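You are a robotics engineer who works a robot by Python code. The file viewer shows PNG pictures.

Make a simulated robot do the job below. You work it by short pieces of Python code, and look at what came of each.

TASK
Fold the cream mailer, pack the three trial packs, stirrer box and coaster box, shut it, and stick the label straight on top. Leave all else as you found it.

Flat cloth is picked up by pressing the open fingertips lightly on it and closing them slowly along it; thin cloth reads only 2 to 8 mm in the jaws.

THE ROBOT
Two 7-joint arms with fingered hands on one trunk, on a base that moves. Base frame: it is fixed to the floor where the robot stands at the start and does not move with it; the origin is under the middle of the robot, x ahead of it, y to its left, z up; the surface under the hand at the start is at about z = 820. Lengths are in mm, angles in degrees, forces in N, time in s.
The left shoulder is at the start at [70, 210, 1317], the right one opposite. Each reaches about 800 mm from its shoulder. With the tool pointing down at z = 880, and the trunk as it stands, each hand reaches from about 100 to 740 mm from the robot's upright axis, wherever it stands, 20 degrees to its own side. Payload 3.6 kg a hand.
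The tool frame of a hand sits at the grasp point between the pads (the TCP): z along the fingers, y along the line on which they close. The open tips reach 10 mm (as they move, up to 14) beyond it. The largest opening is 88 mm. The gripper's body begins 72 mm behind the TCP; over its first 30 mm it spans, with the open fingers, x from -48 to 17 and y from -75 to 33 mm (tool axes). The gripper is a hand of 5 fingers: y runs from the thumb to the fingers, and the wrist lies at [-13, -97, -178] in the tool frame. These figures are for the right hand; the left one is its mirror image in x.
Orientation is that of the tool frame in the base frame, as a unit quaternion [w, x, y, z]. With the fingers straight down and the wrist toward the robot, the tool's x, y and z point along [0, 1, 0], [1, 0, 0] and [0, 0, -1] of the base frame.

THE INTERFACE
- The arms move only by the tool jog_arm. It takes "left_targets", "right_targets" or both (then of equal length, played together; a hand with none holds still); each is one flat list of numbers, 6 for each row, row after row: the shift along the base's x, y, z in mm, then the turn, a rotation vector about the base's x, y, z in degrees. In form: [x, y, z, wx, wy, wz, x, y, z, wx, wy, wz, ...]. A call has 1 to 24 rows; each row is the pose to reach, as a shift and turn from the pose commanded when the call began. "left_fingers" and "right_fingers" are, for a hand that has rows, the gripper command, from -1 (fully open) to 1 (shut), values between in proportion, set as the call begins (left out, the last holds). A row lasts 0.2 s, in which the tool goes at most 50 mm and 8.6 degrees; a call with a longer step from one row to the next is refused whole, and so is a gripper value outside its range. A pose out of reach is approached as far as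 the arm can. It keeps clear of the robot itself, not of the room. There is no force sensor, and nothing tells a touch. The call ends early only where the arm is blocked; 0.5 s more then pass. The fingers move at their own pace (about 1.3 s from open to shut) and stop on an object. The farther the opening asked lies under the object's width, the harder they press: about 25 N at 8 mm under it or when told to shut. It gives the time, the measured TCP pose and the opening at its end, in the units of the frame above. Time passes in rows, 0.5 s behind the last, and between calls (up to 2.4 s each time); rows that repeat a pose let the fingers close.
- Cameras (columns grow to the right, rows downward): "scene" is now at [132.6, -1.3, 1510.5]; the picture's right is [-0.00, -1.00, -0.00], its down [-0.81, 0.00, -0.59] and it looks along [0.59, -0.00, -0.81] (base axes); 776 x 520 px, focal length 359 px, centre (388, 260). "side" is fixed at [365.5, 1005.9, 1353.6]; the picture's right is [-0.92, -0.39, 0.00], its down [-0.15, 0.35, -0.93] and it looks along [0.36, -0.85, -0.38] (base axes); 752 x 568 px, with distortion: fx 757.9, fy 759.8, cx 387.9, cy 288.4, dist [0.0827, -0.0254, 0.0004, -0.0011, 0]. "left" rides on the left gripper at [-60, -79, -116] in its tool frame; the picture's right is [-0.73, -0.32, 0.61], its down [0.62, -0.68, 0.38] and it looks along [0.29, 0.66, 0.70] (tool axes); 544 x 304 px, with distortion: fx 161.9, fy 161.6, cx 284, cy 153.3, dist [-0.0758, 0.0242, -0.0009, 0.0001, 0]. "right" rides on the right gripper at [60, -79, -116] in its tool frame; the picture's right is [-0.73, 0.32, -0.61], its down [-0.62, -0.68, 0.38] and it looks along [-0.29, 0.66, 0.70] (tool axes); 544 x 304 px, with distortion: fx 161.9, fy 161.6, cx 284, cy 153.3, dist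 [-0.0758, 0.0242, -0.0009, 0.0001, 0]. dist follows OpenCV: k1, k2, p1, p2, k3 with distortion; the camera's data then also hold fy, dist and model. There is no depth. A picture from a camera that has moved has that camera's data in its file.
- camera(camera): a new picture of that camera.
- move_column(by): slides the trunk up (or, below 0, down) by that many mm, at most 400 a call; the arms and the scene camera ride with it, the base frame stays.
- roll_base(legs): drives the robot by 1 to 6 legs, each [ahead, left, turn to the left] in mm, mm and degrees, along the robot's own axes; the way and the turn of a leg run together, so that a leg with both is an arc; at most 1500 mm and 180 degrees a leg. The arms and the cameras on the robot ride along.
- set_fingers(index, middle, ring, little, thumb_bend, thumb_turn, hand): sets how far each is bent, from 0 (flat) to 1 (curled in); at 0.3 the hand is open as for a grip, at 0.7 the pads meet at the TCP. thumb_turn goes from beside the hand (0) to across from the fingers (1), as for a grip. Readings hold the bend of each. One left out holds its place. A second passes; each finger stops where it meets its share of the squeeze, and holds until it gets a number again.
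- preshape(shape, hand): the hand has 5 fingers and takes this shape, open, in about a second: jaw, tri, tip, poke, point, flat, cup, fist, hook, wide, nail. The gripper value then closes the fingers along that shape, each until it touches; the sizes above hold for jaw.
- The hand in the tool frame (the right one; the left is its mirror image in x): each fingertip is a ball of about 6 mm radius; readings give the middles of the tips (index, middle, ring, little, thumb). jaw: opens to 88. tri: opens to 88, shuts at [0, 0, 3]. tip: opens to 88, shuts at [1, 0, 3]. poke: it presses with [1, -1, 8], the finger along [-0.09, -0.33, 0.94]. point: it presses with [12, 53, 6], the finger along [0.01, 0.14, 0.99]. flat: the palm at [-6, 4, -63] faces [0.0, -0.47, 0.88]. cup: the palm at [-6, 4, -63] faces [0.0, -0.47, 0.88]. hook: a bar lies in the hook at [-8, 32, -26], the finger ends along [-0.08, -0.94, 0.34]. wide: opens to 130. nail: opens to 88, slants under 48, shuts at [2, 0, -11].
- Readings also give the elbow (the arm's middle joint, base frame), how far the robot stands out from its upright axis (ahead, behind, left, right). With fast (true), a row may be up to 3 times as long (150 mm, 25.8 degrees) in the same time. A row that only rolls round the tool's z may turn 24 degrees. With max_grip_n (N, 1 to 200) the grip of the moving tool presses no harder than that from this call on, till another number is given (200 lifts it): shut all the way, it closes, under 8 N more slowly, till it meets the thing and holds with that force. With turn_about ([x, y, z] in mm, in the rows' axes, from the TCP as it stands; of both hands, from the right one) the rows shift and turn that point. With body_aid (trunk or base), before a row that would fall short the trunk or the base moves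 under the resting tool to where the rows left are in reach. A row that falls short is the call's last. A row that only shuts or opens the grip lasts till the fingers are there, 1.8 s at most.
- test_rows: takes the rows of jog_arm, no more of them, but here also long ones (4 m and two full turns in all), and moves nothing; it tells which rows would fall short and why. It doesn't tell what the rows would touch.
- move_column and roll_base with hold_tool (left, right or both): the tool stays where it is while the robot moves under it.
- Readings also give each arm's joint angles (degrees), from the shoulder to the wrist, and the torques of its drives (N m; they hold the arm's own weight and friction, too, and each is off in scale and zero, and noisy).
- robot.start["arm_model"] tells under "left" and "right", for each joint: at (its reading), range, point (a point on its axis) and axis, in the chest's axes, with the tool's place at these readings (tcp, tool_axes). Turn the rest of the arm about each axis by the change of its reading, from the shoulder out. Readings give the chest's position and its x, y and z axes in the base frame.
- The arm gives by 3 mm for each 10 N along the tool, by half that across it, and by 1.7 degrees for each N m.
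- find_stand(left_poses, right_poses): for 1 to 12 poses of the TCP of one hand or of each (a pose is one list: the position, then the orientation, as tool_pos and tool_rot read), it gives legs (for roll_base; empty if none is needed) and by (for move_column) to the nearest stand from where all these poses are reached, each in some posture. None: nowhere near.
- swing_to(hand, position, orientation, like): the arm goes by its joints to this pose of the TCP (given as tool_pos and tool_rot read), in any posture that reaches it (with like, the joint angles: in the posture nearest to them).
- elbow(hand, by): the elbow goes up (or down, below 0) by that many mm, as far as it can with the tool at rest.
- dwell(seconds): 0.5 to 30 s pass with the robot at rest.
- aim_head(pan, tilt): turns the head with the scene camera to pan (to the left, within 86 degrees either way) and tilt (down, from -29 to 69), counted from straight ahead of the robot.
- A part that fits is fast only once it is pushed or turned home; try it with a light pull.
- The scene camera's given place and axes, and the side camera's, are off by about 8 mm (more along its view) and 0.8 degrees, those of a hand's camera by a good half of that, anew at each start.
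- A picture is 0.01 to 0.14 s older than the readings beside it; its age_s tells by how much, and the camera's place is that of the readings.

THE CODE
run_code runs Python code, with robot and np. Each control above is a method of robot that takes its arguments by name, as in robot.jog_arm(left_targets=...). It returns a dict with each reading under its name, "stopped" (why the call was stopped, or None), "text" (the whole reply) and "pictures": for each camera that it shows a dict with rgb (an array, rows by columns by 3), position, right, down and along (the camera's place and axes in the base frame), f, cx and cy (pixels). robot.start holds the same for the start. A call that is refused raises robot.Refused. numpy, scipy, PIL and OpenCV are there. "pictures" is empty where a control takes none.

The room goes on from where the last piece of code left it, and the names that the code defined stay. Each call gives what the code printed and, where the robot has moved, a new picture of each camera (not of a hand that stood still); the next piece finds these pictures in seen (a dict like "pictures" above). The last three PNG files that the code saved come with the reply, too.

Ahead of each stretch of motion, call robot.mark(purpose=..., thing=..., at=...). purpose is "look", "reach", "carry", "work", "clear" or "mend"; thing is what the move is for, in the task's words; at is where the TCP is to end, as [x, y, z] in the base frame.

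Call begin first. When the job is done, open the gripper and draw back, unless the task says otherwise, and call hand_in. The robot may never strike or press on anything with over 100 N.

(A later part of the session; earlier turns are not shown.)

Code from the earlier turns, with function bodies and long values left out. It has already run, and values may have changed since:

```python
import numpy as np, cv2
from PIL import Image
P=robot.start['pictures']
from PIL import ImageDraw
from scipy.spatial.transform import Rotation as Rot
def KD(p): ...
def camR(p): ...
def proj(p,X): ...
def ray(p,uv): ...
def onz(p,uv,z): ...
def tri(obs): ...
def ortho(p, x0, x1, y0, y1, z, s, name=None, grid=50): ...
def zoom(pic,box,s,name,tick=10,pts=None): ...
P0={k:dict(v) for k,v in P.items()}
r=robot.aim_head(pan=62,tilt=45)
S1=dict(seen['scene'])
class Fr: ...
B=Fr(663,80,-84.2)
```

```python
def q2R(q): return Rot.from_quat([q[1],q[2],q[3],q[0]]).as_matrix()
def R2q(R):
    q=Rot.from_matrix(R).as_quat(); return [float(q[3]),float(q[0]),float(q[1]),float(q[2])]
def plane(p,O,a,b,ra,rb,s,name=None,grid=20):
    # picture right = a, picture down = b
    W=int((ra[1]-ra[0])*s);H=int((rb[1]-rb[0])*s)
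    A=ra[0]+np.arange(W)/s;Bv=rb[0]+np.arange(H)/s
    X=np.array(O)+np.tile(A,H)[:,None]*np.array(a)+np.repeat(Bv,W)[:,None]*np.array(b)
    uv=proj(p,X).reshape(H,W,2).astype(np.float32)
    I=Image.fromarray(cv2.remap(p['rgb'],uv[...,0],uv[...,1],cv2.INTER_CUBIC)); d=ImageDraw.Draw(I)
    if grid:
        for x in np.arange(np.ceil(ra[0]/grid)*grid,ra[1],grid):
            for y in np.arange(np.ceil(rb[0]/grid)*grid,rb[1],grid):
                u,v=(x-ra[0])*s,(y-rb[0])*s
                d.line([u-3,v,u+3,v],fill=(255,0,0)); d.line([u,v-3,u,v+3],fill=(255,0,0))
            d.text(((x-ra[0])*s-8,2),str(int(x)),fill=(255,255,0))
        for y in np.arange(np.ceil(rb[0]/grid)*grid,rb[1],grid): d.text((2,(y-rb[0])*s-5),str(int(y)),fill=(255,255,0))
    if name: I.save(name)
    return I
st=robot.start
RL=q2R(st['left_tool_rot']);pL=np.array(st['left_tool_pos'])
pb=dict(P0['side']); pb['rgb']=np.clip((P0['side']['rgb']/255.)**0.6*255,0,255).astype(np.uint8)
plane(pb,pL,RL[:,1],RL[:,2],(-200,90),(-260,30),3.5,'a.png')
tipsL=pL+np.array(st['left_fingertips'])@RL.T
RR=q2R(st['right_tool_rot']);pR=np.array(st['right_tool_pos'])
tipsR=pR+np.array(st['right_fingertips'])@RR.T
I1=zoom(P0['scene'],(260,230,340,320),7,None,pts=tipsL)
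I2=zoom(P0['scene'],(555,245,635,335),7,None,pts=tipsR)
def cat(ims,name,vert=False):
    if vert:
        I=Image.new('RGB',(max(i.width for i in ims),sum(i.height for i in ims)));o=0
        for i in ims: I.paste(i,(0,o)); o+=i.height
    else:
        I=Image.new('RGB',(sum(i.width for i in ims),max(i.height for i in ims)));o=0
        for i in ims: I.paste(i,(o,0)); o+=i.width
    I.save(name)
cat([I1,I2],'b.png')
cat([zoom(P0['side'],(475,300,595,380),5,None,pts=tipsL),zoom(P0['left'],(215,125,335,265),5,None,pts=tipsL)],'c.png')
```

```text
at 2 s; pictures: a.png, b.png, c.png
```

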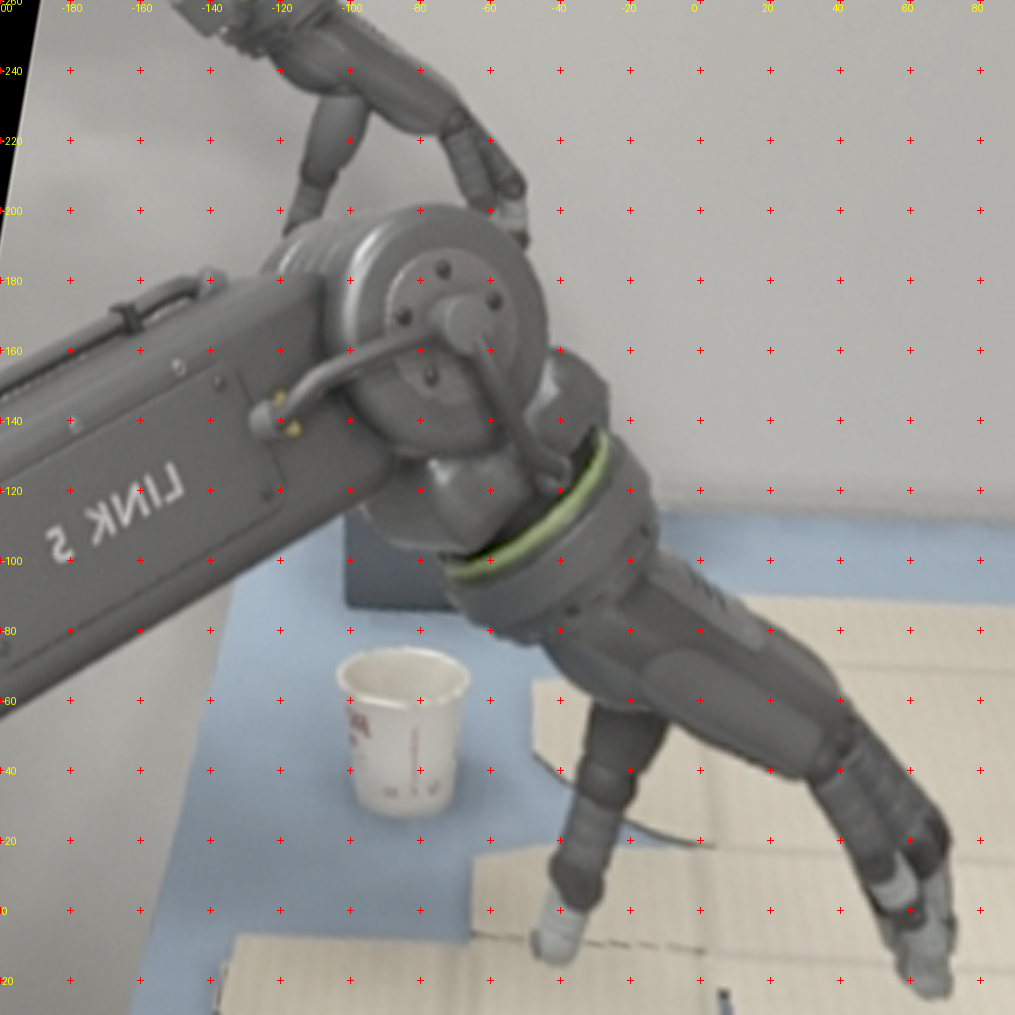

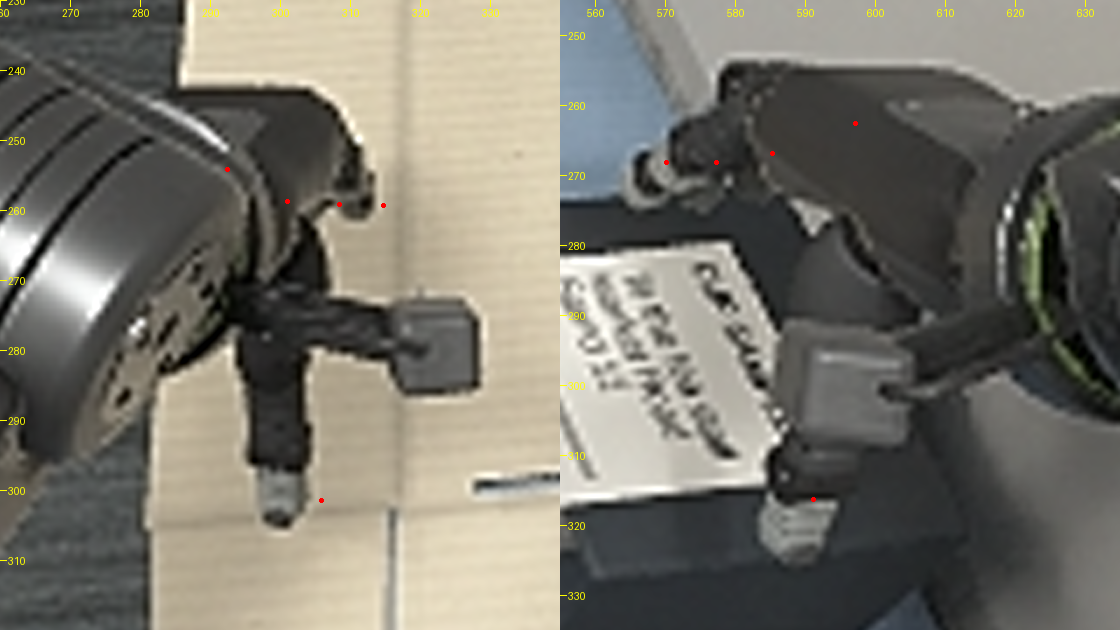

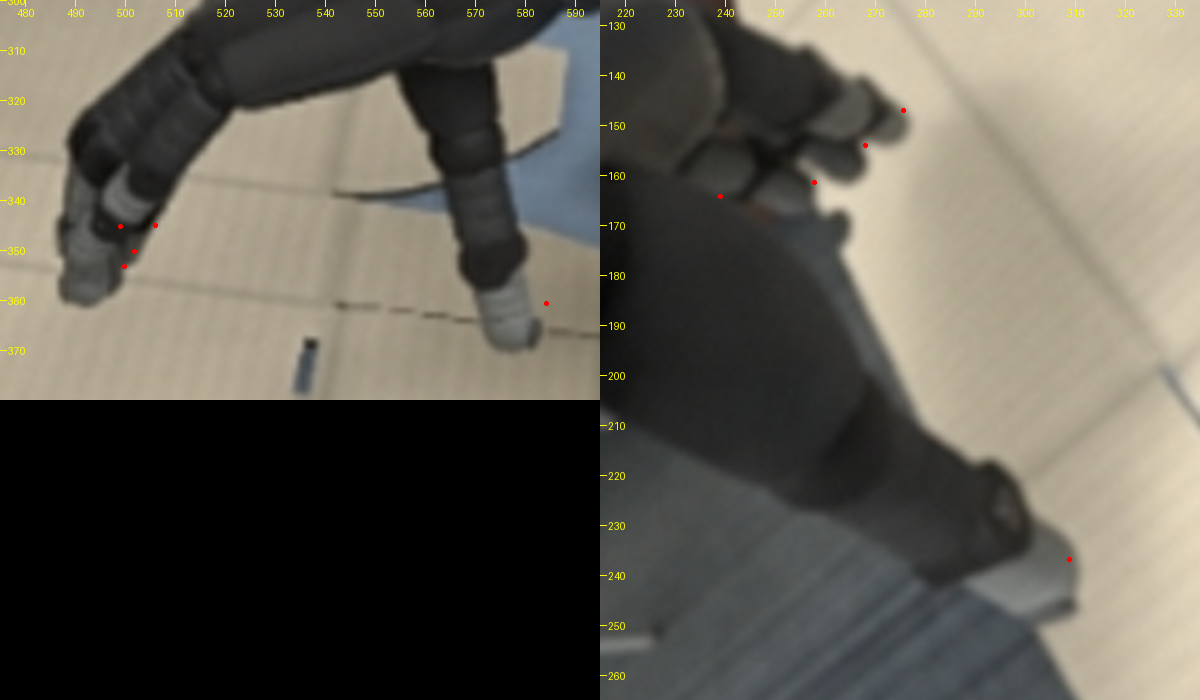

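```python
from scipy.optimize import least_squares
AM=robot.start['arm_model']
def rotm(ax,deg):
    ax=np.array(ax,float); ax=ax/np.linalg.norm(ax); a=np.radians(deg)
    K=np.array([[0,-ax[2],ax[1]],[ax[2],0,-ax[0]],[-ax[1],ax[0],0]])
    return np.eye(3)+np.sin(a)*K+(1-np.cos(a))*K@K
def fk(h,q):
    m=AM[h]; R=np.eye(3); t=np.zeros(3); pts=[];axs=[]
    for i in range(7):
        p=np.array(m['point'][i]); pts.append(R@p+t); axs.append(R@np.array(m['axis'][i]))
        Ri=rotm(m['axis'][i],q[i]-m['at'][i]); t=t+R@(p-Ri@p); R=R@Ri
    return R@np.array(m['tcp'])+t, R@np.array(m['tool_axes']).T, np.array(pts),np.array(axs)
def ik(h,p,R,q0,w=0.02):
    rg=np.array(AM[h]['range']); q0=np.clip(np.array(q0,float),rg[:,0]+1e-3,rg[:,1]-1e-3)
    def f(q):
        a,b,_,_=fk(h,q)
        return np.r_[a-p,3*np.degrees(Rot.from_matrix(b@R.T).as_rotvec()),w*(q-q0)]
    s=least_squares(f,q0,bounds=(rg[:,0],rg[:,1]),max_nfev=60)
    return s.x,np.linalg.norm(s.fun[:6])
def ik_all(h,p,R):
    # analytic-ish sweep over the elbow swivel: returns best margin solution
    rg=np.array(AM[h]['range']); out=[]
    for q0 in ([10,20,-25,100,0,-50,0],[0,60,0,110,40,-50,20],[-20,30,0,100,0,0,0],[30,80,-10,90,70,-50,0],[10,20,-25,100,0,50,0]):
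        q0=np.array(q0,float)
        def f(q):
            a,b,_,_=fk(h,q); n=(q-rg.mean(1))/(np.diff(rg,axis=1)[:,0]/2)
            return np.r_[a-p,3*np.degrees(Rot.from_matrix(b@R.T).as_rotvec()),3*n**3]
        s=least_squares(f,q0,bounds=(rg[:,0],rg[:,1]),max_nfev=80)
        out.append((s.cost,np.round(s.x),round(np.linalg.norm(s.fun[:6]),1),np.round(fk(h,s.x)[2][3])))
    out.sort(key=lambda a:a[0]); return out[0][1:]
R0=np.array([[0,1,0],[1,0,0],[0,0,-1.]])  # columns: tool x,y,z ; fingers down, wrist to robot
def ori(yaw=0,pitch=0,roll=0):
    # yaw: to the left about z; pitch: fingers tipped forward(up); roll: about the hand's heading
    return rotm([0,0,1],yaw)@rotm([1,0,0],roll)@rotm([0,1,0],-pitch)@R0
for h in('left','right'):
    print(h,np.round(fk(h,r[h+'_joint angles'])[0]+r['chest position']),r[h+'_tool_pos'])
for D in (480,530,580):
  for zc in (1316,1230):
    print('D',D,'zc',zc)
    for nm,p,R in [('flat under',(-140-60,-80-40,830),ori(35,25)),('flat under0',(-140-85,-80,830),ori(0,25)),('down base',(-30,-60,830),ori(20,0)),('side',(0,-135,870),ori(90,0)),('side low',(0,-350,850),ori(80,15)),('back ear',(125,-170,850),ori(60,0))]:
        print('  ',nm,*ik_all('right',np.array(p)+[D,0,-zc],R))
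```

```text
left [517. 152. 922.] [517.9, 153.1, 921.9]
right [ 458. -341.  974.] [459.8, -339.9, 972.7]
D 480 zc 1316
   flat under [-10.  53. -61. 114. -69. -27.  98.] 0.0 [  45. -441. -202.]
   flat under0 [-31.  24. -48. 111. -75. -51.  89.] 0.0 [ -63. -316. -258.]
   down base [ 30.  31. -72.  97.   9. -54.  54.] 0.0 [ 214. -346. -234.]
   side [ 50.  39. -78.  77.  99. -51. -69.] 0.0 [ 267. -382. -158.]
   side low [ 51.  47. -90.  38. -25.  69.  58.] 0.1 [ 247. -415. -142.]
   back ear [ 50.  23. -60.  42.  91. -48. -64.] 0.0 [ 301. -305. -177.]
D 480 zc 1230
   flat under [ -7.  64. -63. 133. -50. -35.  83.] 0.0 [  61. -473. -158.]
   flat under0 [-37.  25. -46. 130. -68. -55.  71.] 0.0 [ -87. -321. -242.]
   down base [ 56.  38. -93. 112.  20. -62.  71.] 0.0 [ 281. -376. -147.]
   side [ 62.  46. -83.  90. 103. -53. -59.] 0.0 [ 275. -411. -105.]
   side low [ 60.  61. -90.  62. -31.  64.  71.] 0.1 [ 216. -465.  -86.]
   back ear [ 59.  34. -71.  62.  94. -49. -46.] 0.0 [ 302. -360. -131.]
D 530 zc 1316
   flat under [-10.  48. -51. 110. -53. -18.  83.] 0.0 [  47. -423. -220.]
   flat under0 [-25.  22. -45. 110. -67. -48.  82.] 0.0 [ -38. -304. -273.]
   down base [ 36.  28. -73.  87.  16. -50.  50.] 0.0 [ 244. -328. -223.]
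   side [ 61.  32. -90.  60. -64.  51.  99.] 0.0 [ 308. -346. -135.]
   side low [ 54.  33. -87.  12. -28.  78.  55.] 12.2 [ 291. -350. -159.]
   back ear [ 60.  10. -77.  11. -62.  46.  97.] 16.0 [ 338. -233. -145.]
D 530 zc 1230
   flat under [ -3.  60. -57. 129. -35. -30.  73.] 0.0 [  75. -464. -173.]
   flat under0 [-31.  21. -41. 128. -58. -52.  62.] 0.0 [ -64. -299. -263.]
   down base [ 57.  35. -90. 101.  26. -57.  63.] 0.0 [ 293. -360. -145.]
   side [ 72.  39. -95.  75. -63.  52. 110.] 0.0 [ 311. -380.  -81.]
   side low [ 65.  49. -96.  42. -26.  72.  67.] 0.2 [ 268. -422.  -97.]
   back ear [ 63.  20. -66.  35.  98. -55. -62.] 0.1 [ 337. -292. -124.]
D 580 zc 1316
   flat under [ -4.  45. -48. 105. -33. -14.  65.] 0.0 [  70. -410. -234.]
   flat under0 [-19.  19. -42. 107. -59. -46.  76.] 0.0 [  -7. -292. -287.]
   down base [ 41.  23. -72.  74.  23. -45.  43.] 0.0 [ 268. -302. -215.]
   side [ 63.  18. -91.  33. -54.  59.  86.] 0.1 [ 336. -277. -135.]
   side low [ 57.  30. -91.  11. -26.  71.  57.] 36.6 [ 302. -339. -151.]
   back ear [ 61.   8. -69.  11. -71.  40.  98.] 48.8 [ 341. -227. -141.]
D 580 zc 1230
   flat under [  2.  56. -53. 123. -19. -26.  60.] 0.0 [  93. -451. -189.]
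   flat under0 [-24.  17. -37. 125. -48. -51.  54.] 0.0 [ -33. -280. -282.]
   down base [ 58.  30. -86.  89.  32. -52.  54.] 0.0 [ 305. -339. -147.]
   side [ 74.  29. -97.  56. -54.  57. 100.] 0.0 [ 338. -333.  -80.]
   side low [  66.   33. -103.   13.  -18.   81.   62.] 12.2 [ 315. -353. -114.]
   back ear [ 68.   9. -69.  11. -74.  52. 104.] 23.9 [ 357. -232. -102.]
at 2 s; pictures: none, as the robot has not moved
```

```python
B=Fr(661,80,-84.5)
def legto(cur,tgt):
    x,y,h=cur; X,Y,H=tgt; th=np.radians(H-h)
    d=rotm([0,0,1],-h)[:2,:2]@np.array([X-x,Y-y])
    if abs(th)<1e-4: return [float(d[0]),float(d[1]),0.]
    s,c=np.sin(th)/th,(1-np.cos(th))/th
    a=np.linalg.solve(np.array([[s,-c],[c,s]]),d); return [float(a[0]),float(a[1]),float(H-h)]
tg=B.w([-480,0,0]); print(tg)
legs=[[0,290,0],legto((0,295,0),(tg[0],tg[1],B.h))]; print(legs)
robot.mark(purpose="reach",thing="cream mailer",at=[float(v) for v in B.w([38,148,922])])
r=robot.roll_base(legs=legs); print(r['stopped'],r['robot x, y, heading'])
r=robot.aim_head(pan=0,tilt=54)
print(r['text'])
```

```text
[614.99403879 557.79017522   0.        ]
[[0, 290, 0], [305.4800166372301, 666.8348258736, -84.5]]
None [624.5, 556.7, -84.5]
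t: 8.9
left_tool_pos: [824.5, 53.2, 920.6]
left_tool_rot: [-0.001, 0.999, 0.048, 0.001]
left_width: 87.6
left_shape: jaw
left_bend: [0.3, 0.3, 0.3, 0.3, 0.3, 0.97]
left_fingertips: [[-5.2, 49.1, 1.7], [8.1, 50.8, 3.3], [22.7, 49.7, 0.4], [36.0, 48.0, -17.1], [-0.3, -49.3, 1.3]]
left_joint angles: [14.0, 19.1, -25.8, 104.0, 6.0, -75.1, 29.6]
left_joint torques: [9.34, 0.46, 1.71, 4.32, -0.24, 0.55, 0.15]
left_elbow: [935.4, 416.5, 1037.1]
right_tool_pos: [326.6, 65.4, 972.9]
right_tool_rot: [-0.001, 0.999, 0.048, 0.001]
right_width: 87.5
right_shape: jaw
right_bend: [0.3, 0.3, 0.3, 0.3, 0.3, 0.97]
right_fingertips: [[4.8, 48.8, 1.8], [-9.3, 50.0, 3.3], [-22.7, 50.3, -0.2], [-36.2, 48.4, -16.0], [0.1, -50.0, 0.6]]
right_joint angles: [-4.3, 46.8, -1.4, 116.7, 35.0, -68.3, 21.6]
right_joint torques: [6.07, 7.16, 4.53, 3.37, -0.11, 0.49, 0.01]
right_elbow: [196.5, 429.6, 1105.0]
trunk travel left (down, up): [-853.0, 87.0]
robot x, y, heading: [624.0, 556.9, -84.4]
stands out: [583.0, 267.0, 368.0, 510.0]
chest position: [620.5, 551.6, 1316.3]
chest axes: [[0.0956, -0.9954, -0.0019], [0.9954, 0.0956, 0.0007], [-0.0005, -0.002, 1.0]]
head pan, tilt: [0.1, 54.0]
at 9 s; pictures: scene, right, left, side
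```

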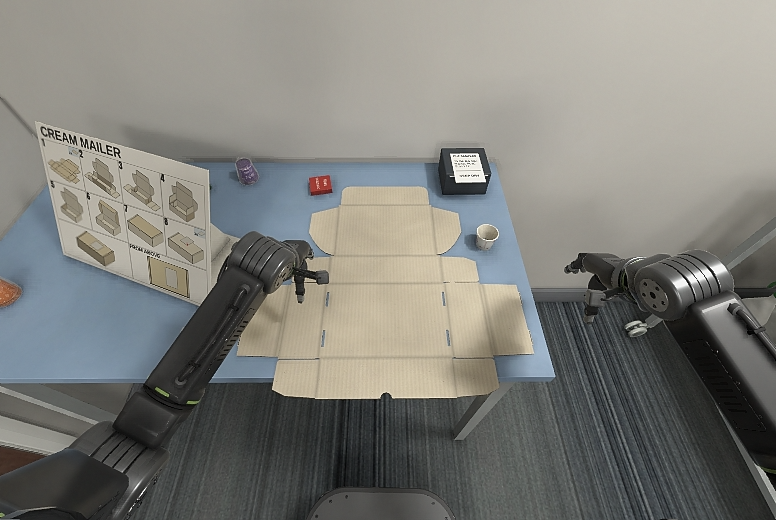

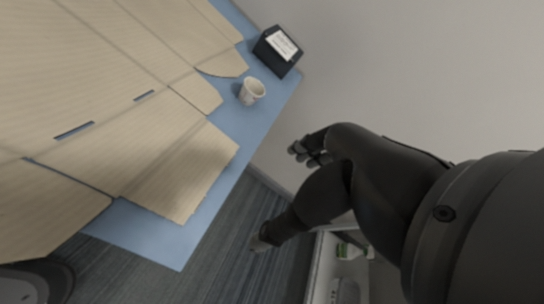

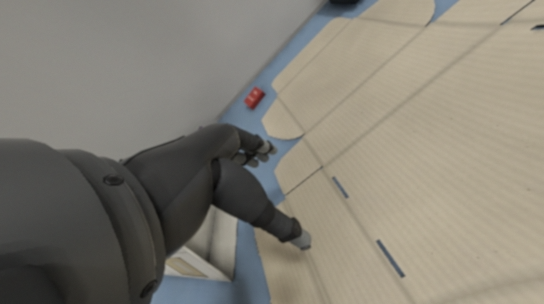

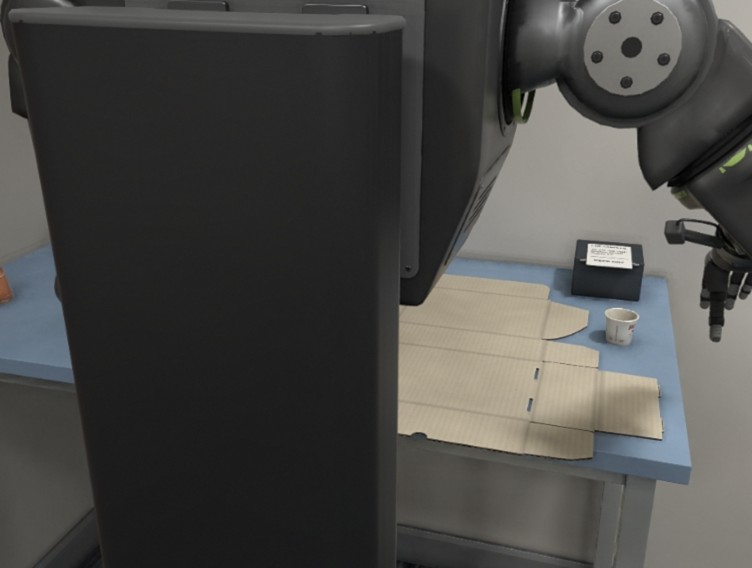

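```python
P2={k:dict(v) for k,v in seen.items()}; r2=r
zoom(P2['scene'],(25,110,225,315),5,'a.png',tick=0)
feat=np.array([(46,126),(-46,126),(46,-126),(-46,-126),(87,131),(-87,131),(87,-131),(-87,-131),(165,124),(165,-124),(333,120),(333,-120),(87,-212),(-87,-212),(87,212),(-87,212),(82,-293),(-82,-293),(82,293),(-82,293),(300,-190),(300,190),(-150,-212),(-150,212),(398,110),(398,-110),(148,-212),(148,212)],float)
ims=[]
for nm,p in [('s0',P0['scene']),('s1',S1),('s2',P2['scene']),('side',P0['side']),('l0',P0['left']),('l2',P2['left']),('r0',P0['right']),('r2',P2['right'])]:
    I=ortho(B.cam(p),-200,440,-330,330,823,0.6,None,0); d=ImageDraw.Draw(I); d.text((3,3),nm,fill=(255,255,0))
    for x,y in feat: d.ellipse([(330-y)*.6-1,(440-x)*.6-1,(330-y)*.6+1,(440-x)*.6+1],fill=(255,0,0))
    ims.append(I)
cat(ims[:4],'t1.png');cat(ims[4:],'t2.png');cat([Image.open('t1.png'),Image.open('t2.png')],'b.png',True)
import os; os.remove('t1.png');os.remove('t2.png')
```

```text
at 9 s; pictures: a.png, b.png
```

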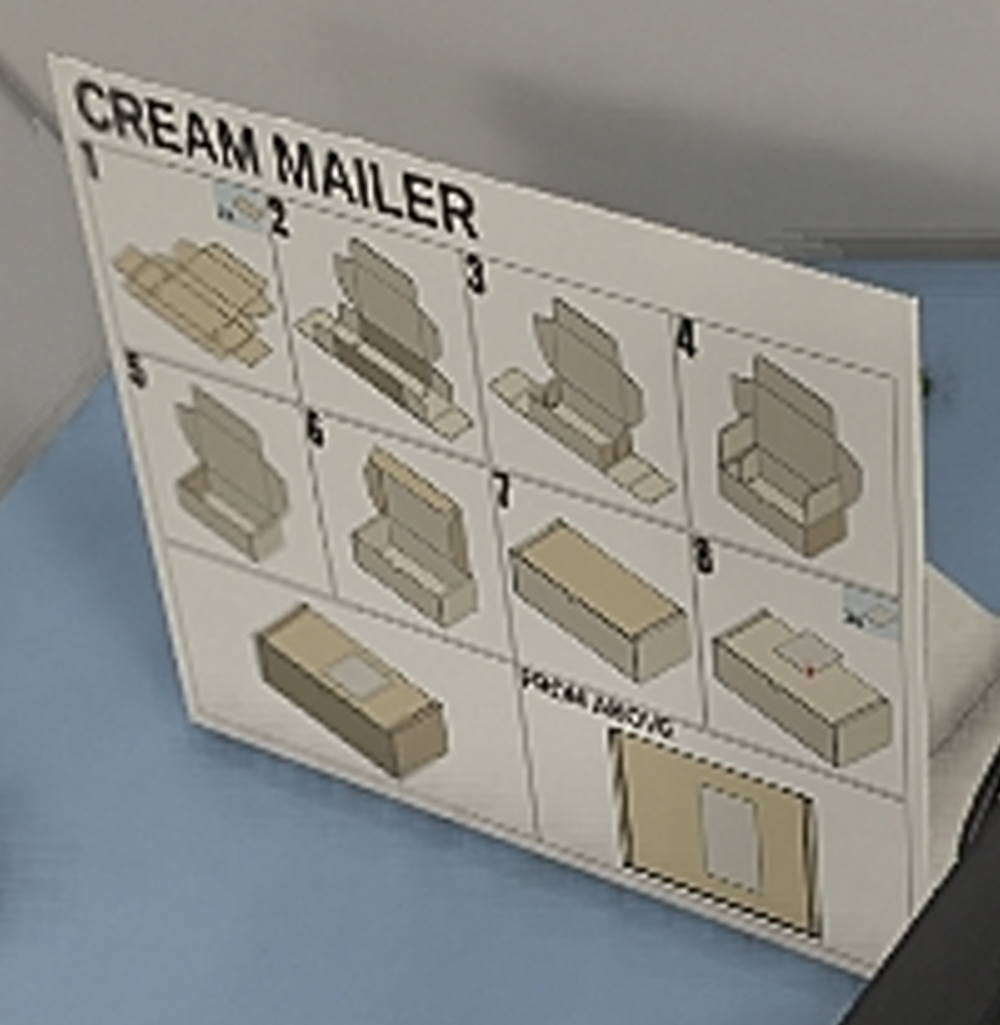

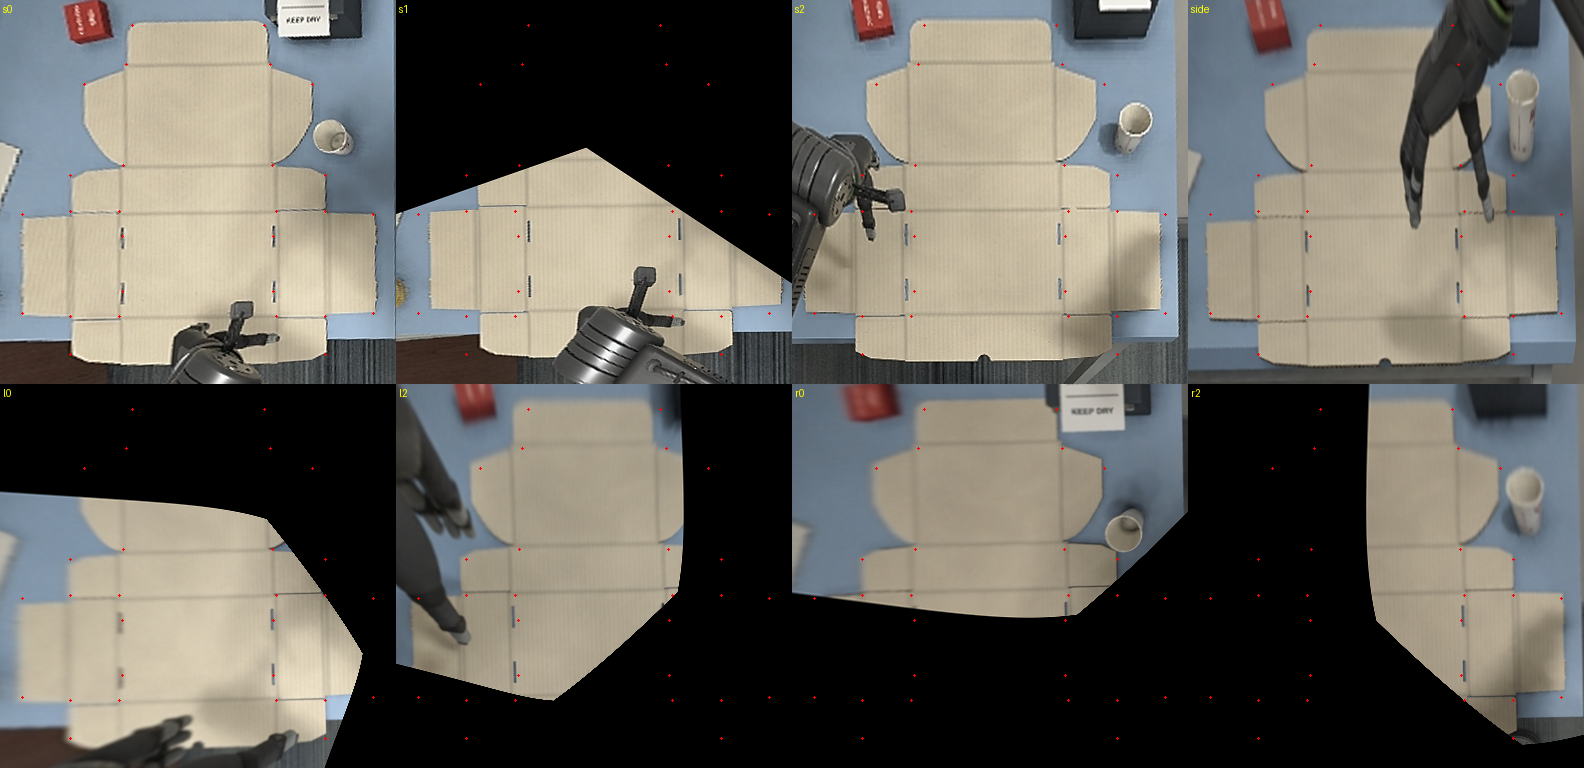

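```python
def mirror(poly): return [(x,-y) for x,y in poly]
def arc(c,rx,ry,a0,a1,n=6): return [(c[0]+rx*np.cos(a),c[1]+ry*np.sin(a)) for a in np.radians(np.linspace(a0,a1,n))]
PAN={}
PAN['base']=[(-87,-132.5),(87,-132.5),(87,132.5),(-87,132.5)]
PAN['front']=[(-87,-130),(-87,130),(-165,130),(-165,15),(-156,9),(-154,0),(-156,-9),(-165,-15),(-165,-130)]
PAN['back']=[(87,-130),(165,-130),(165,130),(87,130)]
PAN['lid']=[(165,-121.5),(333,-121.5),(333,121.5),(165,121.5)]
PAN['tuck']=[(333,-117)]+arc((385,-96),20,21,-90,0)+arc((385,96),20,21,0,90)+[(333,117)]
L_={'feL':[(-90,130),(-90,212),(-149,212),(-160,187),(-163,130)],
    'beL':[(90,130),(163,130),(160,187),(149,212),(90,212)],
    'sideL':[(-87,132.5),(87,132.5),(87,210),(-87,210)],
    'stripL':[(-84,210),(84,210),(84,217),(-84,217)],
    'innL':[(-83,217),(83,217),(81,293),(62,293),(60,296.5),(32,296.5),(30,293),(-30,293),(-32,296.5),(-60,296.5),(-62,293),(-81,293)],
    'wingL':[(167,121.5),(325,121.5),(302,190),(238,190),(205,173),(183,156),(171,139)]}
for k,v in L_.items(): PAN[k]=v; PAN[k[:-1]+'R']=mirror(v)
def template(s=2):
    S=4*s; I=Image.new('RGB',(660*S,640*S),(125,150,180)); d=ImageDraw.Draw(I)
    f=lambda p:[((330-y)*S,(440-x)*S) for x,y in p]
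    d.polygon(f([(-125,400),(-125,-400),(-300,-400),(-300,400)]),fill=(70,70,72))
    for k,v in PAN.items(): d.polygon(f(v),fill=(215,200,170))
    for a,b in [((-87,-130),(-87,130)),((87,-130),(87,130)),((165,-121),(165,121)),((333,-117),(333,117))]+[((x0,sg*y),(x1,sg*y)) for sg in(1,-1) for x0,x1,y in[(-163,-90,130),(90,163,130),(-87,87,132.5),(-84,84,210),(-84,84,217),(167,325,121.5)]]:
        d.line(f([a,b]),fill=(190,175,148),width=3*S)
    for sx in(1,-1):
        for sy in(1,-1): d.polygon(f([(sx*28,sy*123.5),(sx*64,sy*123.5),(sx*64,sy*128.5),(sx*28,sy*128.5)]),fill=(105,125,150))
    return I.resize((660*s,640*s),Image.LANCZOS)
T=np.array(template())
def prep(im):
    g=im.astype(np.float32); g=g[...,0]*0.8+g[...,1]*0.4-g[...,2]*0.4
    g=np.log(np.clip(g,10,None)); return cv2.GaussianBlur(g,(0,0),2)-cv2.GaussianBlur(g,(0,0),16)
Tg=prep(T)
views=[('scene',P0['scene']),('scene',S1),('scene',P2['scene']),('side',P0['side']),('side',P2['side']),('left',P0['left']),('left',P2['left']),('right',P0['right']),('right',P2['right'])]
OBS=[]
for vi,(c,p) in enumerate(views):
    im=np.array(ortho(B.cam(p),-200,440,-330,330,823,2,None,0)); G=prep(im); n=0
    for fi,(x,y) in enumerate(feat):
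        u,v=int((330-y)*2),int((440-x)*2); w=44;sr=44
        if u-w<0 or v-w<0 or u+w>=T.shape[1] or v+w>=T.shape[0]: continue
        u0,v0=max(u-w-sr,0),max(v-w-sr,0)
        sub=G[v0:v+w+sr+1,u0:u+w+sr+1]
        m=cv2.matchTemplate(sub,Tg[v-w:v+w+1,u-w:u+w+1],cv2.TM_CCOEFF_NORMED)
        _,mx,_,(a,b)=cv2.minMaxLoc(m)
        uu,vv=u0+a+w,v0+b+w
        pat=im[max(vv-w,0):vv+w,max(uu-w,0):uu+w]
        if mx<0.7 or (pat.sum(2)==0).mean()>0.01: continue
        X=B.w([440-vv/2,330-uu/2,823]); OBS.append((vi,fi,proj(p,X)[0],mx)); n+=1
    print(c,n)
CAMS=['scene','side','left','right']
def corr(p,e):
    q=dict(p); R=camR(p); q['position']=np.array(p['position'])+np.array(e[:3])@R
    R2=Rot.from_rotvec(np.radians(e[3:6])).as_matrix()@R
    q['right'],q['down'],q['along']=R2; return q
sig={'scene':[5,5,8,.5,.5,.5],'side':[5,5,8,.5,.5,.5],'left':[3,3,4,.3,.3,.3],'right':[3,3,4,.3,.3,.3]}
tipobs=[(0,tipsL[4],(299.8,301.5)),(0,tipsR[4],(587.6,321.5)),(3,tipsL[4],(577,365))]
def unpack(v): return {c:v[6*i:6*i+6] for i,c in enumerate(CAMS)},v[24:27],v[27],v[28],v[29:].reshape(-1,2)
def res(v):
    E,b,zt,sc,df=unpack(v); F=Fr(661+b[0],80+b[1],-84.5+b[2]); cv=[corr(p,E[c]) for c,p in views]
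    W=F.w(np.c_[feat*(1+sc)+df,np.full(len(feat),823+zt)])
    pr=[proj(c,W) for c in cv]
    o=[(pr[vi][fi]-uv)/0.6 for vi,fi,uv,m in OBS]
    o+=[(proj(cv[vi],X)[0]-uv)/1.5 for vi,X,uv in tipobs]
    return np.r_[np.concatenate(o),np.concatenate([E[c]/np.array(sig[c]) for c in CAMS]),zt/6,sc/0.02,df.ravel()/1.5]
s=least_squares(res,np.zeros(29+2*len(feat)),loss='soft_l1')
E,b,zt,sc,df=unpack(s.x); np.set_printoptions(suppress=True,precision=2,linewidth=160)
print(E,b,zt,sc); print(np.c_[feat,df].round(1).tolist())
rr=s.fun[:2*len(OBS)].reshape(-1,2)*0.6
for vi in range(len(views)): 
    k=[i for i,o in enumerate(OBS) if o[0]==vi]; print(views[vi][0],np.sqrt((rr[k]**2).mean()).round(2),rr[k].mean(0))
print(s.fun[2*len(OBS):2*len(OBS)+6]*1.5)
cov=np.linalg.inv(s.jac.T@s.jac); print(np.sqrt(np.diag(cov))[24:29])
```

```text
scene 27
scene 13
scene 22
side 23
side 14
left 17
left 11
right 9
right 12
{'scene': array([ 9.24,  3.5 ,  5.95, -0.42,  0.04,  0.81]), 'side': array([ 1.61, -3.46, -2.8 , -0.08, -0.33,  0.14]), 'left': array([ 2.13, -3.23, -2.91, -0.15, -0.8 ,  0.1 ]), 'right': array([ 0.01, -4.24,  0.55,  0.1 ,  0.21,  0.12])} [ 1.66 -7.57  1.28] 0.04664066606867223 -0.00030270709049655154
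[[46.0, 126.0, 0.0, 0.8], [-46.0, 126.0, 0.3, 0.5], [46.0, -126.0, -0.7, -0.4], [-46.0, -126.0, 0.3, -0.6], [87.0, 131.0, 0.1, -0.6], [-87.0, 131.0, -0.3, -0.4], [87.0, -131.0, 0.1, -0.8], [-87.0, -131.0, -0.2, -0.7], [165.0, 124.0, -0.8, -1.1], [165.0, -124.0, -0.6, 1.3], [333.0, 120.0, 0.2, 0.7], [333.0, -120.0, 1.3, 0.2], [87.0, -212.0, 0.3, 0.7], [-87.0, -212.0, -0.8, 0.2], [87.0, 212.0, 0.4, -0.0], [-87.0, 212.0, -0.4, -0.3], [82.0, -293.0, 0.0, -0.4], [-82.0, -293.0, 0.1, 0.1], [82.0, 293.0, 0.3, 0.4], [-82.0, 293.0, 0.2, 0.5], [300.0, -190.0, 0.0, -0.2], [300.0, 190.0, 0.5, 0.3], [-150.0, -212.0, 1.9, 0.2], [-150.0, 212.0, 2.0, 0.2], [398.0, 110.0, -0.1, 0.2], [398.0, -110.0, -0.1, -0.1], [148.0, -212.0, -2.3, -0.0], [148.0, 212.0, -1.8, -0.3]]
scene 0.21 [-0.15  0.05]
scene 0.32 [ 0.01 -0.02]
scene 2.09 [-0.41 -0.05]
side 0.15 [-0.01  0.  ]
side 3.35 [-1.19 -0.13]
left 0.29 [ 0.02 -0.11]
left 0.18 [-0.02  0.16]
right 0.29 [0.14 0.17]
right 0.27 [-0.06 -0.13]
[ 0.02 -0.14 -0.19 -1.11  0.62 -0.21]
[0.42 0.44 0.1  1.48 0.  ]
at 9 s; pictures: none, as the robot has not moved
```

```python
T0=Fr(662.7,72.4,-83.22)   # table frame = blank at start: X to the back, Y to the left
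CAL={c:E[c].copy() for c in CAMS}
def cam(name,src=None):
    p=(src or seen)[name]; return T0.cam(corr(p,CAL[name]))
HINGE={'front':('base',(-87,0),(0,1)),'back':('base',(87,0),(0,-1)),'lid':('back',(165,0),(0,-1)),'tuck':('lid',(333,0),(0,-1))}
for sd,sg in(('L',1),('R',-1)):
    HINGE['fe'+sd]=('front',(0,sg*130),(sg,0));HINGE['be'+sd]=('back',(0,sg*130),(sg,0));HINGE['side'+sd]=('base',(0,sg*132.5),(sg,0))
    HINGE['strip'+sd]=('side'+sd,(0,sg*210),(sg,0));HINGE['inn'+sd]=('strip'+sd,(0,sg*217),(sg,0));HINGE['wing'+sd]=('lid',(0,sg*121.5),(sg,0))
ZB=821.5
def boxT(S):
    Rb=rotm([0,0,1],S.get('yaw',0))@rotm([0,1,0],S.get('tilt',0))@rotm([1,0,0],S.get('roll',0))
    out={'base':(Rb,np.array([S.get('x',0),S.get('y',0),ZB+S.get('z',0)]))}
    for k,(par,pt,ax) in HINGE.items():
        Rp,tp=out[par]; Ri=rotm([*ax,0],S.get(k,0)); p=np.array([*pt,0.])
        out[k]=(Rp@Ri,tp+Rp@(p-Ri@p))
    return out
def bp(S,k,x,y,n=0):
    R,t=boxT(S)[k]; return R@np.array([x,y,n],float)+t
def boxpolys(S):
    Tt=boxT(S); return {k:np.c_[np.array(v),np.zeros(len(v))]@Tt[k][0].T+Tt[k][1] for k,v in PAN.items()}
def pose(h,r=None):
    r=r or LAST; return T0.l(r[h+'_tool_pos']),T0.R.T@q2R(r[h+'_tool_rot'])
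def tips(h,r=None):
    r=r or LAST; p,R=pose(h,r); return p+np.array(r[h+'_fingertips'])@R.T
def jawtips(h,w):
    y=w/2+6; f=w/88
    t=np.array([[5,y,3-f],[-9,y,3],[-23,y,0],[-36,y,-10-6*f],[0,-y,3-2*f]],float)
    if h=='left': t[:,0]*=-1
    return t
def handS(h,tp):
    m=np.array([-1,1,1]) if h=='left' else np.ones(3); tp=np.array(tp)*m; S=[]
    def seg(a,b,r0,r1,n):
        for t in np.linspace(0,1,n): S.append([*(np.array(a)*(1-t)+np.array(b)*t),r0*(1-t)+r1*t])
    for i,mc in enumerate([(11,20,-70),(-7,22,-72),(-24,19,-72),(-39,12,-74)]):
        mc=np.array(mc,float); v=tp[i]-mc; d=np.linalg.norm(v); Lf=[84,86,83,74][i]; u=v/d
        n=np.array([0,u[2],-u[1]]); b=0.45*np.sqrt(max(Lf**2-d*d,25))
        pip=mc+v*0.45+n*b; dip=mc+v*0.77+n*b*0.6
        seg(mc,pip,9,8,5);seg(pip,dip,8,7,4);seg(dip,tp[i],7,6,4)
        seg(mc+[0,-4,-3],(mc[0]*0.7-4,-35,-100),12,16,5)
    tb=np.array([2,-35,-76.]); v=tp[4]-tb; d=np.linalg.norm(v);u=v/d; n=np.array([0,-u[2],u[1]]); b=0.4*np.sqrt(max(80**2-d*d,0))
    mid=tb+v*0.5+n*b; seg(tb,mid,13,9,5); seg(mid,tp[4],9,7,7)
    ax=np.array([0,.604,.797]);e2=np.array([0,.797,-.604]);W=np.array([-13,-97,-178.])
    for a in np.radians(np.arange(0,360,30)): S.append([*(W+ax*70+22*(np.cos(a)*np.array([1,0,0])+np.sin(a)*e2)),14])
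    seg(W+ax*40,W,32,40,3); seg((61,-84,-122),(20,-72,-135),15,7,4)
    S=np.array(S); S[:,:3]*=m; return S
def overlay(p,S=None,box=None,s=2,hands=(),keys=None,tick=20,pts=None,gam=1):
    H,W=p['rgb'].shape[:2]; box=box or(0,0,W,H)
    if gam!=1: p=dict(p); p['rgb']=((p['rgb']/255.)**gam*255).astype(np.uint8)
    I=zoom(p,box,s,None,tick=tick,pts=pts); d=ImageDraw.Draw(I); o=np.array(box[:2])
    if S is not None:
        for k,v in boxpolys(S).items():
            if keys and k not in keys: continue
            v=np.r_[v,v[:1]]; vv=np.concatenate([np.linspace(v[i],v[i+1],8) for i in range(len(v)-1)])
            uv=(proj(p,vv)-o)*s; Y=(vv-p['position'])@camR(p).T; ok=(Y[:,2]>5)&(np.hypot(Y[:,0],Y[:,1])<2.2*Y[:,2])
            for i in range(len(uv)-1):
                if ok[i] and ok[i+1]: d.line([*uv[i],*uv[i+1]],fill=(255,0,0))
    for h in hands:
        pp,R=pose(h); Sp=handS(h,LAST[h+'_fingertips']); X=pp+Sp[:,:3]@R.T; uv=(proj(p,X)-o)*s
        for (u,v),x,rad in zip(uv,X,Sp[:,3]):
            q=rad*p['f']/max((x-p['position'])@p['along'],1)*s; d.ellipse([u-q,v-q,u+q,v+q],outline=(0,255,0))
    return I
LAST=r2
CMD={h:pose(h) for h in('left','right')}
def ang(R): return np.degrees(Rot.from_matrix(R).magnitude())
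def interp(start,wps,v=45,w=8):
    rows=[];p0,Ra=start
    for wp in wps:
        p1,Rb=np.array(wp[0],float),wp[1]; vv=wp[2] if len(wp)>2 else v
        rv=Rot.from_matrix(Rb@Ra.T).as_rotvec(); n=max(1,int(np.ceil(max(np.linalg.norm(p1-p0)/vv,np.degrees(np.linalg.norm(rv))/w)-1e-6)))
        for i in range(1,n+1): rows.append((p0+(p1-p0)*i/n,Rot.from_rotvec(rv*i/n).as_matrix()@Ra))
        p0,Ra=p1,Rb
    return rows
def flat(h,rows):
    p0,Ra=CMD[h]; o=[]
    for p,R in rows: o+=list(T0.R@(p-p0))+list(T0.R@np.degrees(Rot.from_matrix(R@Ra.T).as_rotvec()))
    return [round(float(x),3) for x in o]
def plan(L,R,v,w):
    rows={h:interp(CMD[h],x,v,w) for h,x in(('left',L),('right',R)) if x}
    n=max(len(x) for x in rows.values())
    for h in rows: rows[h]+=[rows[h][-1]]*(n-len(rows[h]))
    return rows,n
def eul(R):
    M=R@R0.T; a=Rot.from_matrix(M).as_euler('ZXY',degrees=True); return np.array([a[0],-a[2],a[1]])
def status(hs=('left','right')):
    for h in hs:
        p,R=pose(h); print(h,'p',p.round(1),'ypr',eul(R).round(1),'err',(p-CMD[h][0]).round(1),np.degrees(Rot.from_matrix(R@CMD[h][1].T).as_rotvec()).round(1),'w',LAST[h+'_width'],'q',np.round(LAST[h+'_joint angles']).astype(int).tolist())
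def gv(w): return float(np.clip(1-w/44,-1,1))
def go(L=None,R=None,lw=None,rw=None,v=45,w=8,quiet=False,**kw):
    global LAST
    rows,n=plan(L,R,v,w); k=int(np.ceil(n/24)); m=int(np.ceil(n/k))
    for i in range(0,n,m):
        a=dict(kw)
        for h in rows:
            a[h+'_targets']=flat(h,rows[h][i:i+m]); ww=lw if h=='left' else rw
            if ww is not None and i==0: a[h+'_fingers']=gv(ww)
        LAST=robot.jog_arm(**a)
        if LAST['stopped']:
            print('STOPPED',LAST['stopped'])
            for h in rows: CMD[h]=pose(h)
            break
        for h in rows: CMD[h]=rows[h][i:i+m][-1]
    if not quiet: status(list(rows))
    return not LAST['stopped']
def test(L=None,R=None):
    a={}
    for h,x in(('left',L),('right',R)):
        if x: a[h+'_targets']=flat(h,[(np.array(q[0],float),q[1]) for q in x][:24])
    print(robot.test_rows(**a)['text'])
def mark(purpose,thing,at): robot.mark(purpose=purpose,thing=thing,at=[round(float(x),1) for x in T0.w(at)])
def at(tip,R,loc): return np.array(tip,float)-R@np.array(loc,float)
ST={}
status(); print(T0.l([*LAST['robot x, y, heading'][:2],0]))
overlay(cam('scene'),ST,(220,140,680,420),3,hands=('left','right')).save('a.png')
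LAST=robot.start; overlay(cam('side',P0),ST,(470,110,690,390),4,hands=('left','right'),gam=0.6).save('b.png'); LAST=r2
```

```text
left p [ 38.2 158.4 920.6] ypr [-1.3 -0.1  0.1] err [0. 0. 0.] [0. 0. 0.] w 87.6 q [14, 19, -26, 104, 6, -75, 30]
right p [ -32.7 -334.6  972.9] ypr [-1.3 -0.1  0.1] err [0. 0. 0.] [0. 0. 0.] w 87.5 q [-4, 47, -1, 117, 35, -68, 22]
[-485.68   18.77    0.  ]
at 9 s; pictures: a.png, b.png
```

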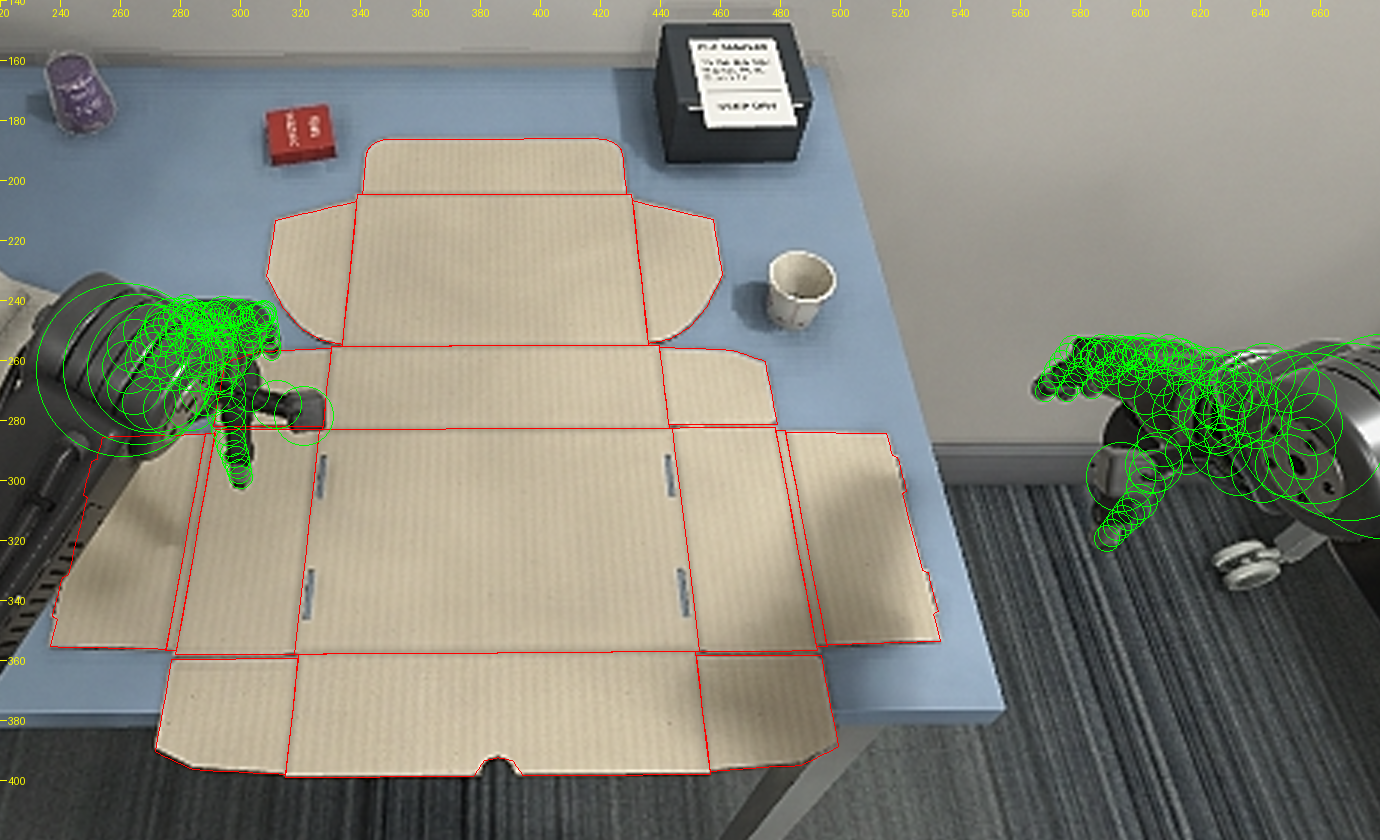

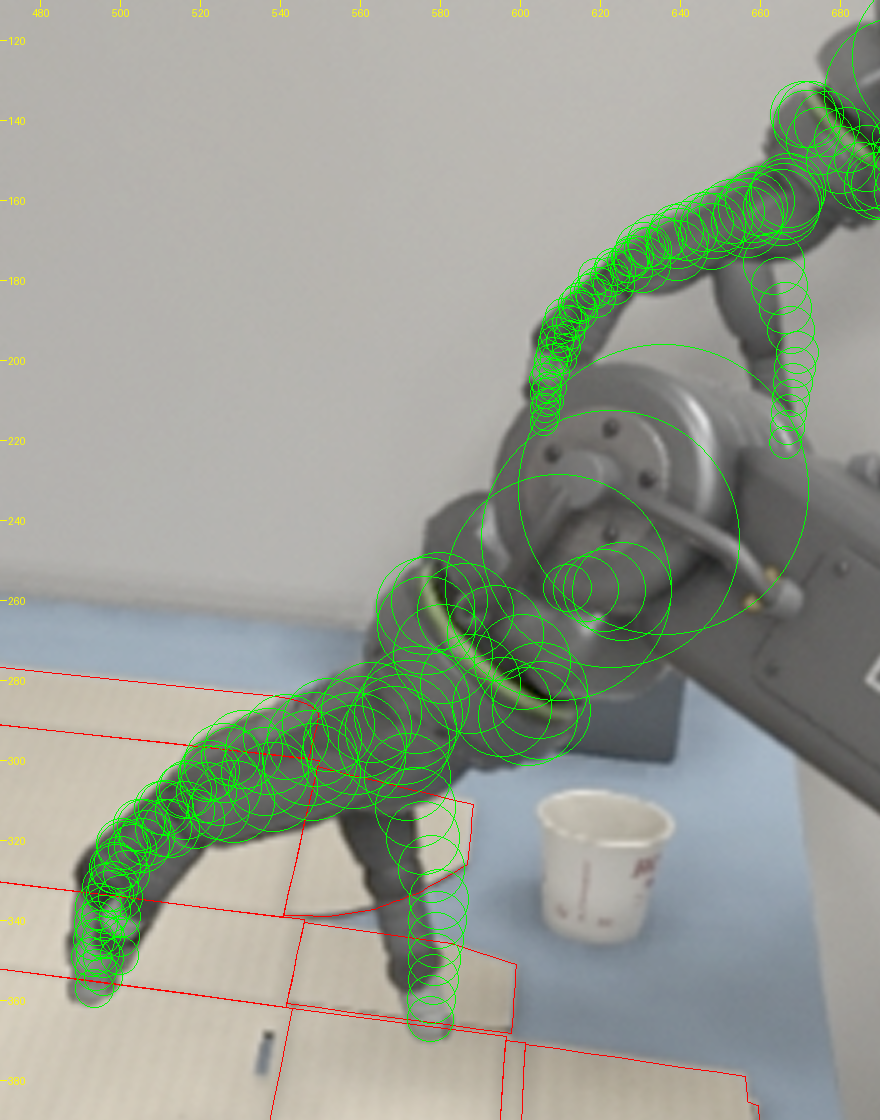

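```python
def handS(h,tp):
    m=np.array([-1,1,1]) if h=='left' else np.ones(3); tp=np.array(tp)*m; S=[]
    def seg(a,b,r0,r1,n):
        for t in np.linspace(0,1,n): S.append([*(np.array(a)*(1-t)+np.array(b)*t),r0*(1-t)+r1*t])
    for i,mc in enumerate([(11,20,-70),(-7,22,-72),(-24,19,-72),(-39,12,-74)]):
        mc=np.array(mc,float); v=tp[i]-mc; d=np.linalg.norm(v); Lf=[84,86,83,74][i]; u=v/d
        n=np.array([0,u[2],-u[1]]); b=0.45*np.sqrt(max(Lf**2-d*d,25))
        pip=mc+v*0.45+n*b; dip=mc+v*0.77+n*b*0.6
        seg(mc,pip,9,8,5);seg(pip,dip,8,7,4);seg(dip,tp[i],7,6,4)
        seg(mc+[0,-4,-3],(mc[0]*0.7-4,-35,-100),12,16,5)
    tb=np.array([4,-23,-78.]); v=tp[4]-tb; d=np.linalg.norm(v);u=v/d; n=np.array([0,-u[2],u[1]]); b=0.4*np.sqrt(max(84**2-d*d,0))
    mid=tb+v*0.5+n*b; seg(tb,mid,13,9,5); seg(mid,tp[4],9,7,7)
    ax=np.array([0,.604,.797]);e2=np.array([0,.797,-.604]);W=np.array([-13,-97,-178.])
    for a in np.radians(np.arange(0,360,30)): S.append([*(W+ax*73+23*(np.cos(a)*np.array([1,0,0])+np.sin(a)*e2)),14])
    seg(W+ax*40,W,32,40,3); seg((61,-82,-120),(20,-72,-135),15,7,4)
    S=np.array(S); S[:,:3]*=m; return S
def fwall(th,r=56,Y=-60,off=10,pit=None,w=45):
    t=np.radians(th); tip=np.array([-87-r*np.cos(t)-off*np.sin(t),Y,823+r*np.sin(t)-off*np.cos(t)])
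    R=ori(0,np.clip(90-th,0,55) if pit is None else pit); return at(tip,R,[0,-w/2-6,2]),R
Rp=ori(0,55)
preR=[(np.array([-170,-190,905.]),ori(0,28)),(at([-200,-60,800],Rp,[0,-28.5,2]),Rp)]
inR=[(at([-143,-60,799],Rp,[0,-28.5,2]),Rp)]
arcR=[fwall(t,off=o) for t,o in[(10,20),(20,15),(35,10),(50,10),(65,10),(80,10),(92,10),(105,10)]]
RL1=ori(-30,-1)
holdL=[(np.array([25,75,850.]),RL1),(np.array([25,75,828.5]),RL1,10)]
test(R=preR+inR+arcR); test(L=holdL)
```

```text
every row is in reach
right fingertips at the last pose, as now bent (base frame): [[608.0, 71.0, 880.0], [595.0, 68.0, 879.0], [581.0, 67.0, 882.0], [568.0, 67.0, 898.0], [592.0, 169.0, 881.0]]
every row is in reach
left fingertips at the last pose, as now bent (base frame): [[716.0, 13.0, 827.0], [729.0, 7.0, 826.0], [741.0, 1.0, 829.0], [754.0, -2.0, 845.0], [760.0, 102.0, 830.0]]
at 9 s; pictures: scene, side
```

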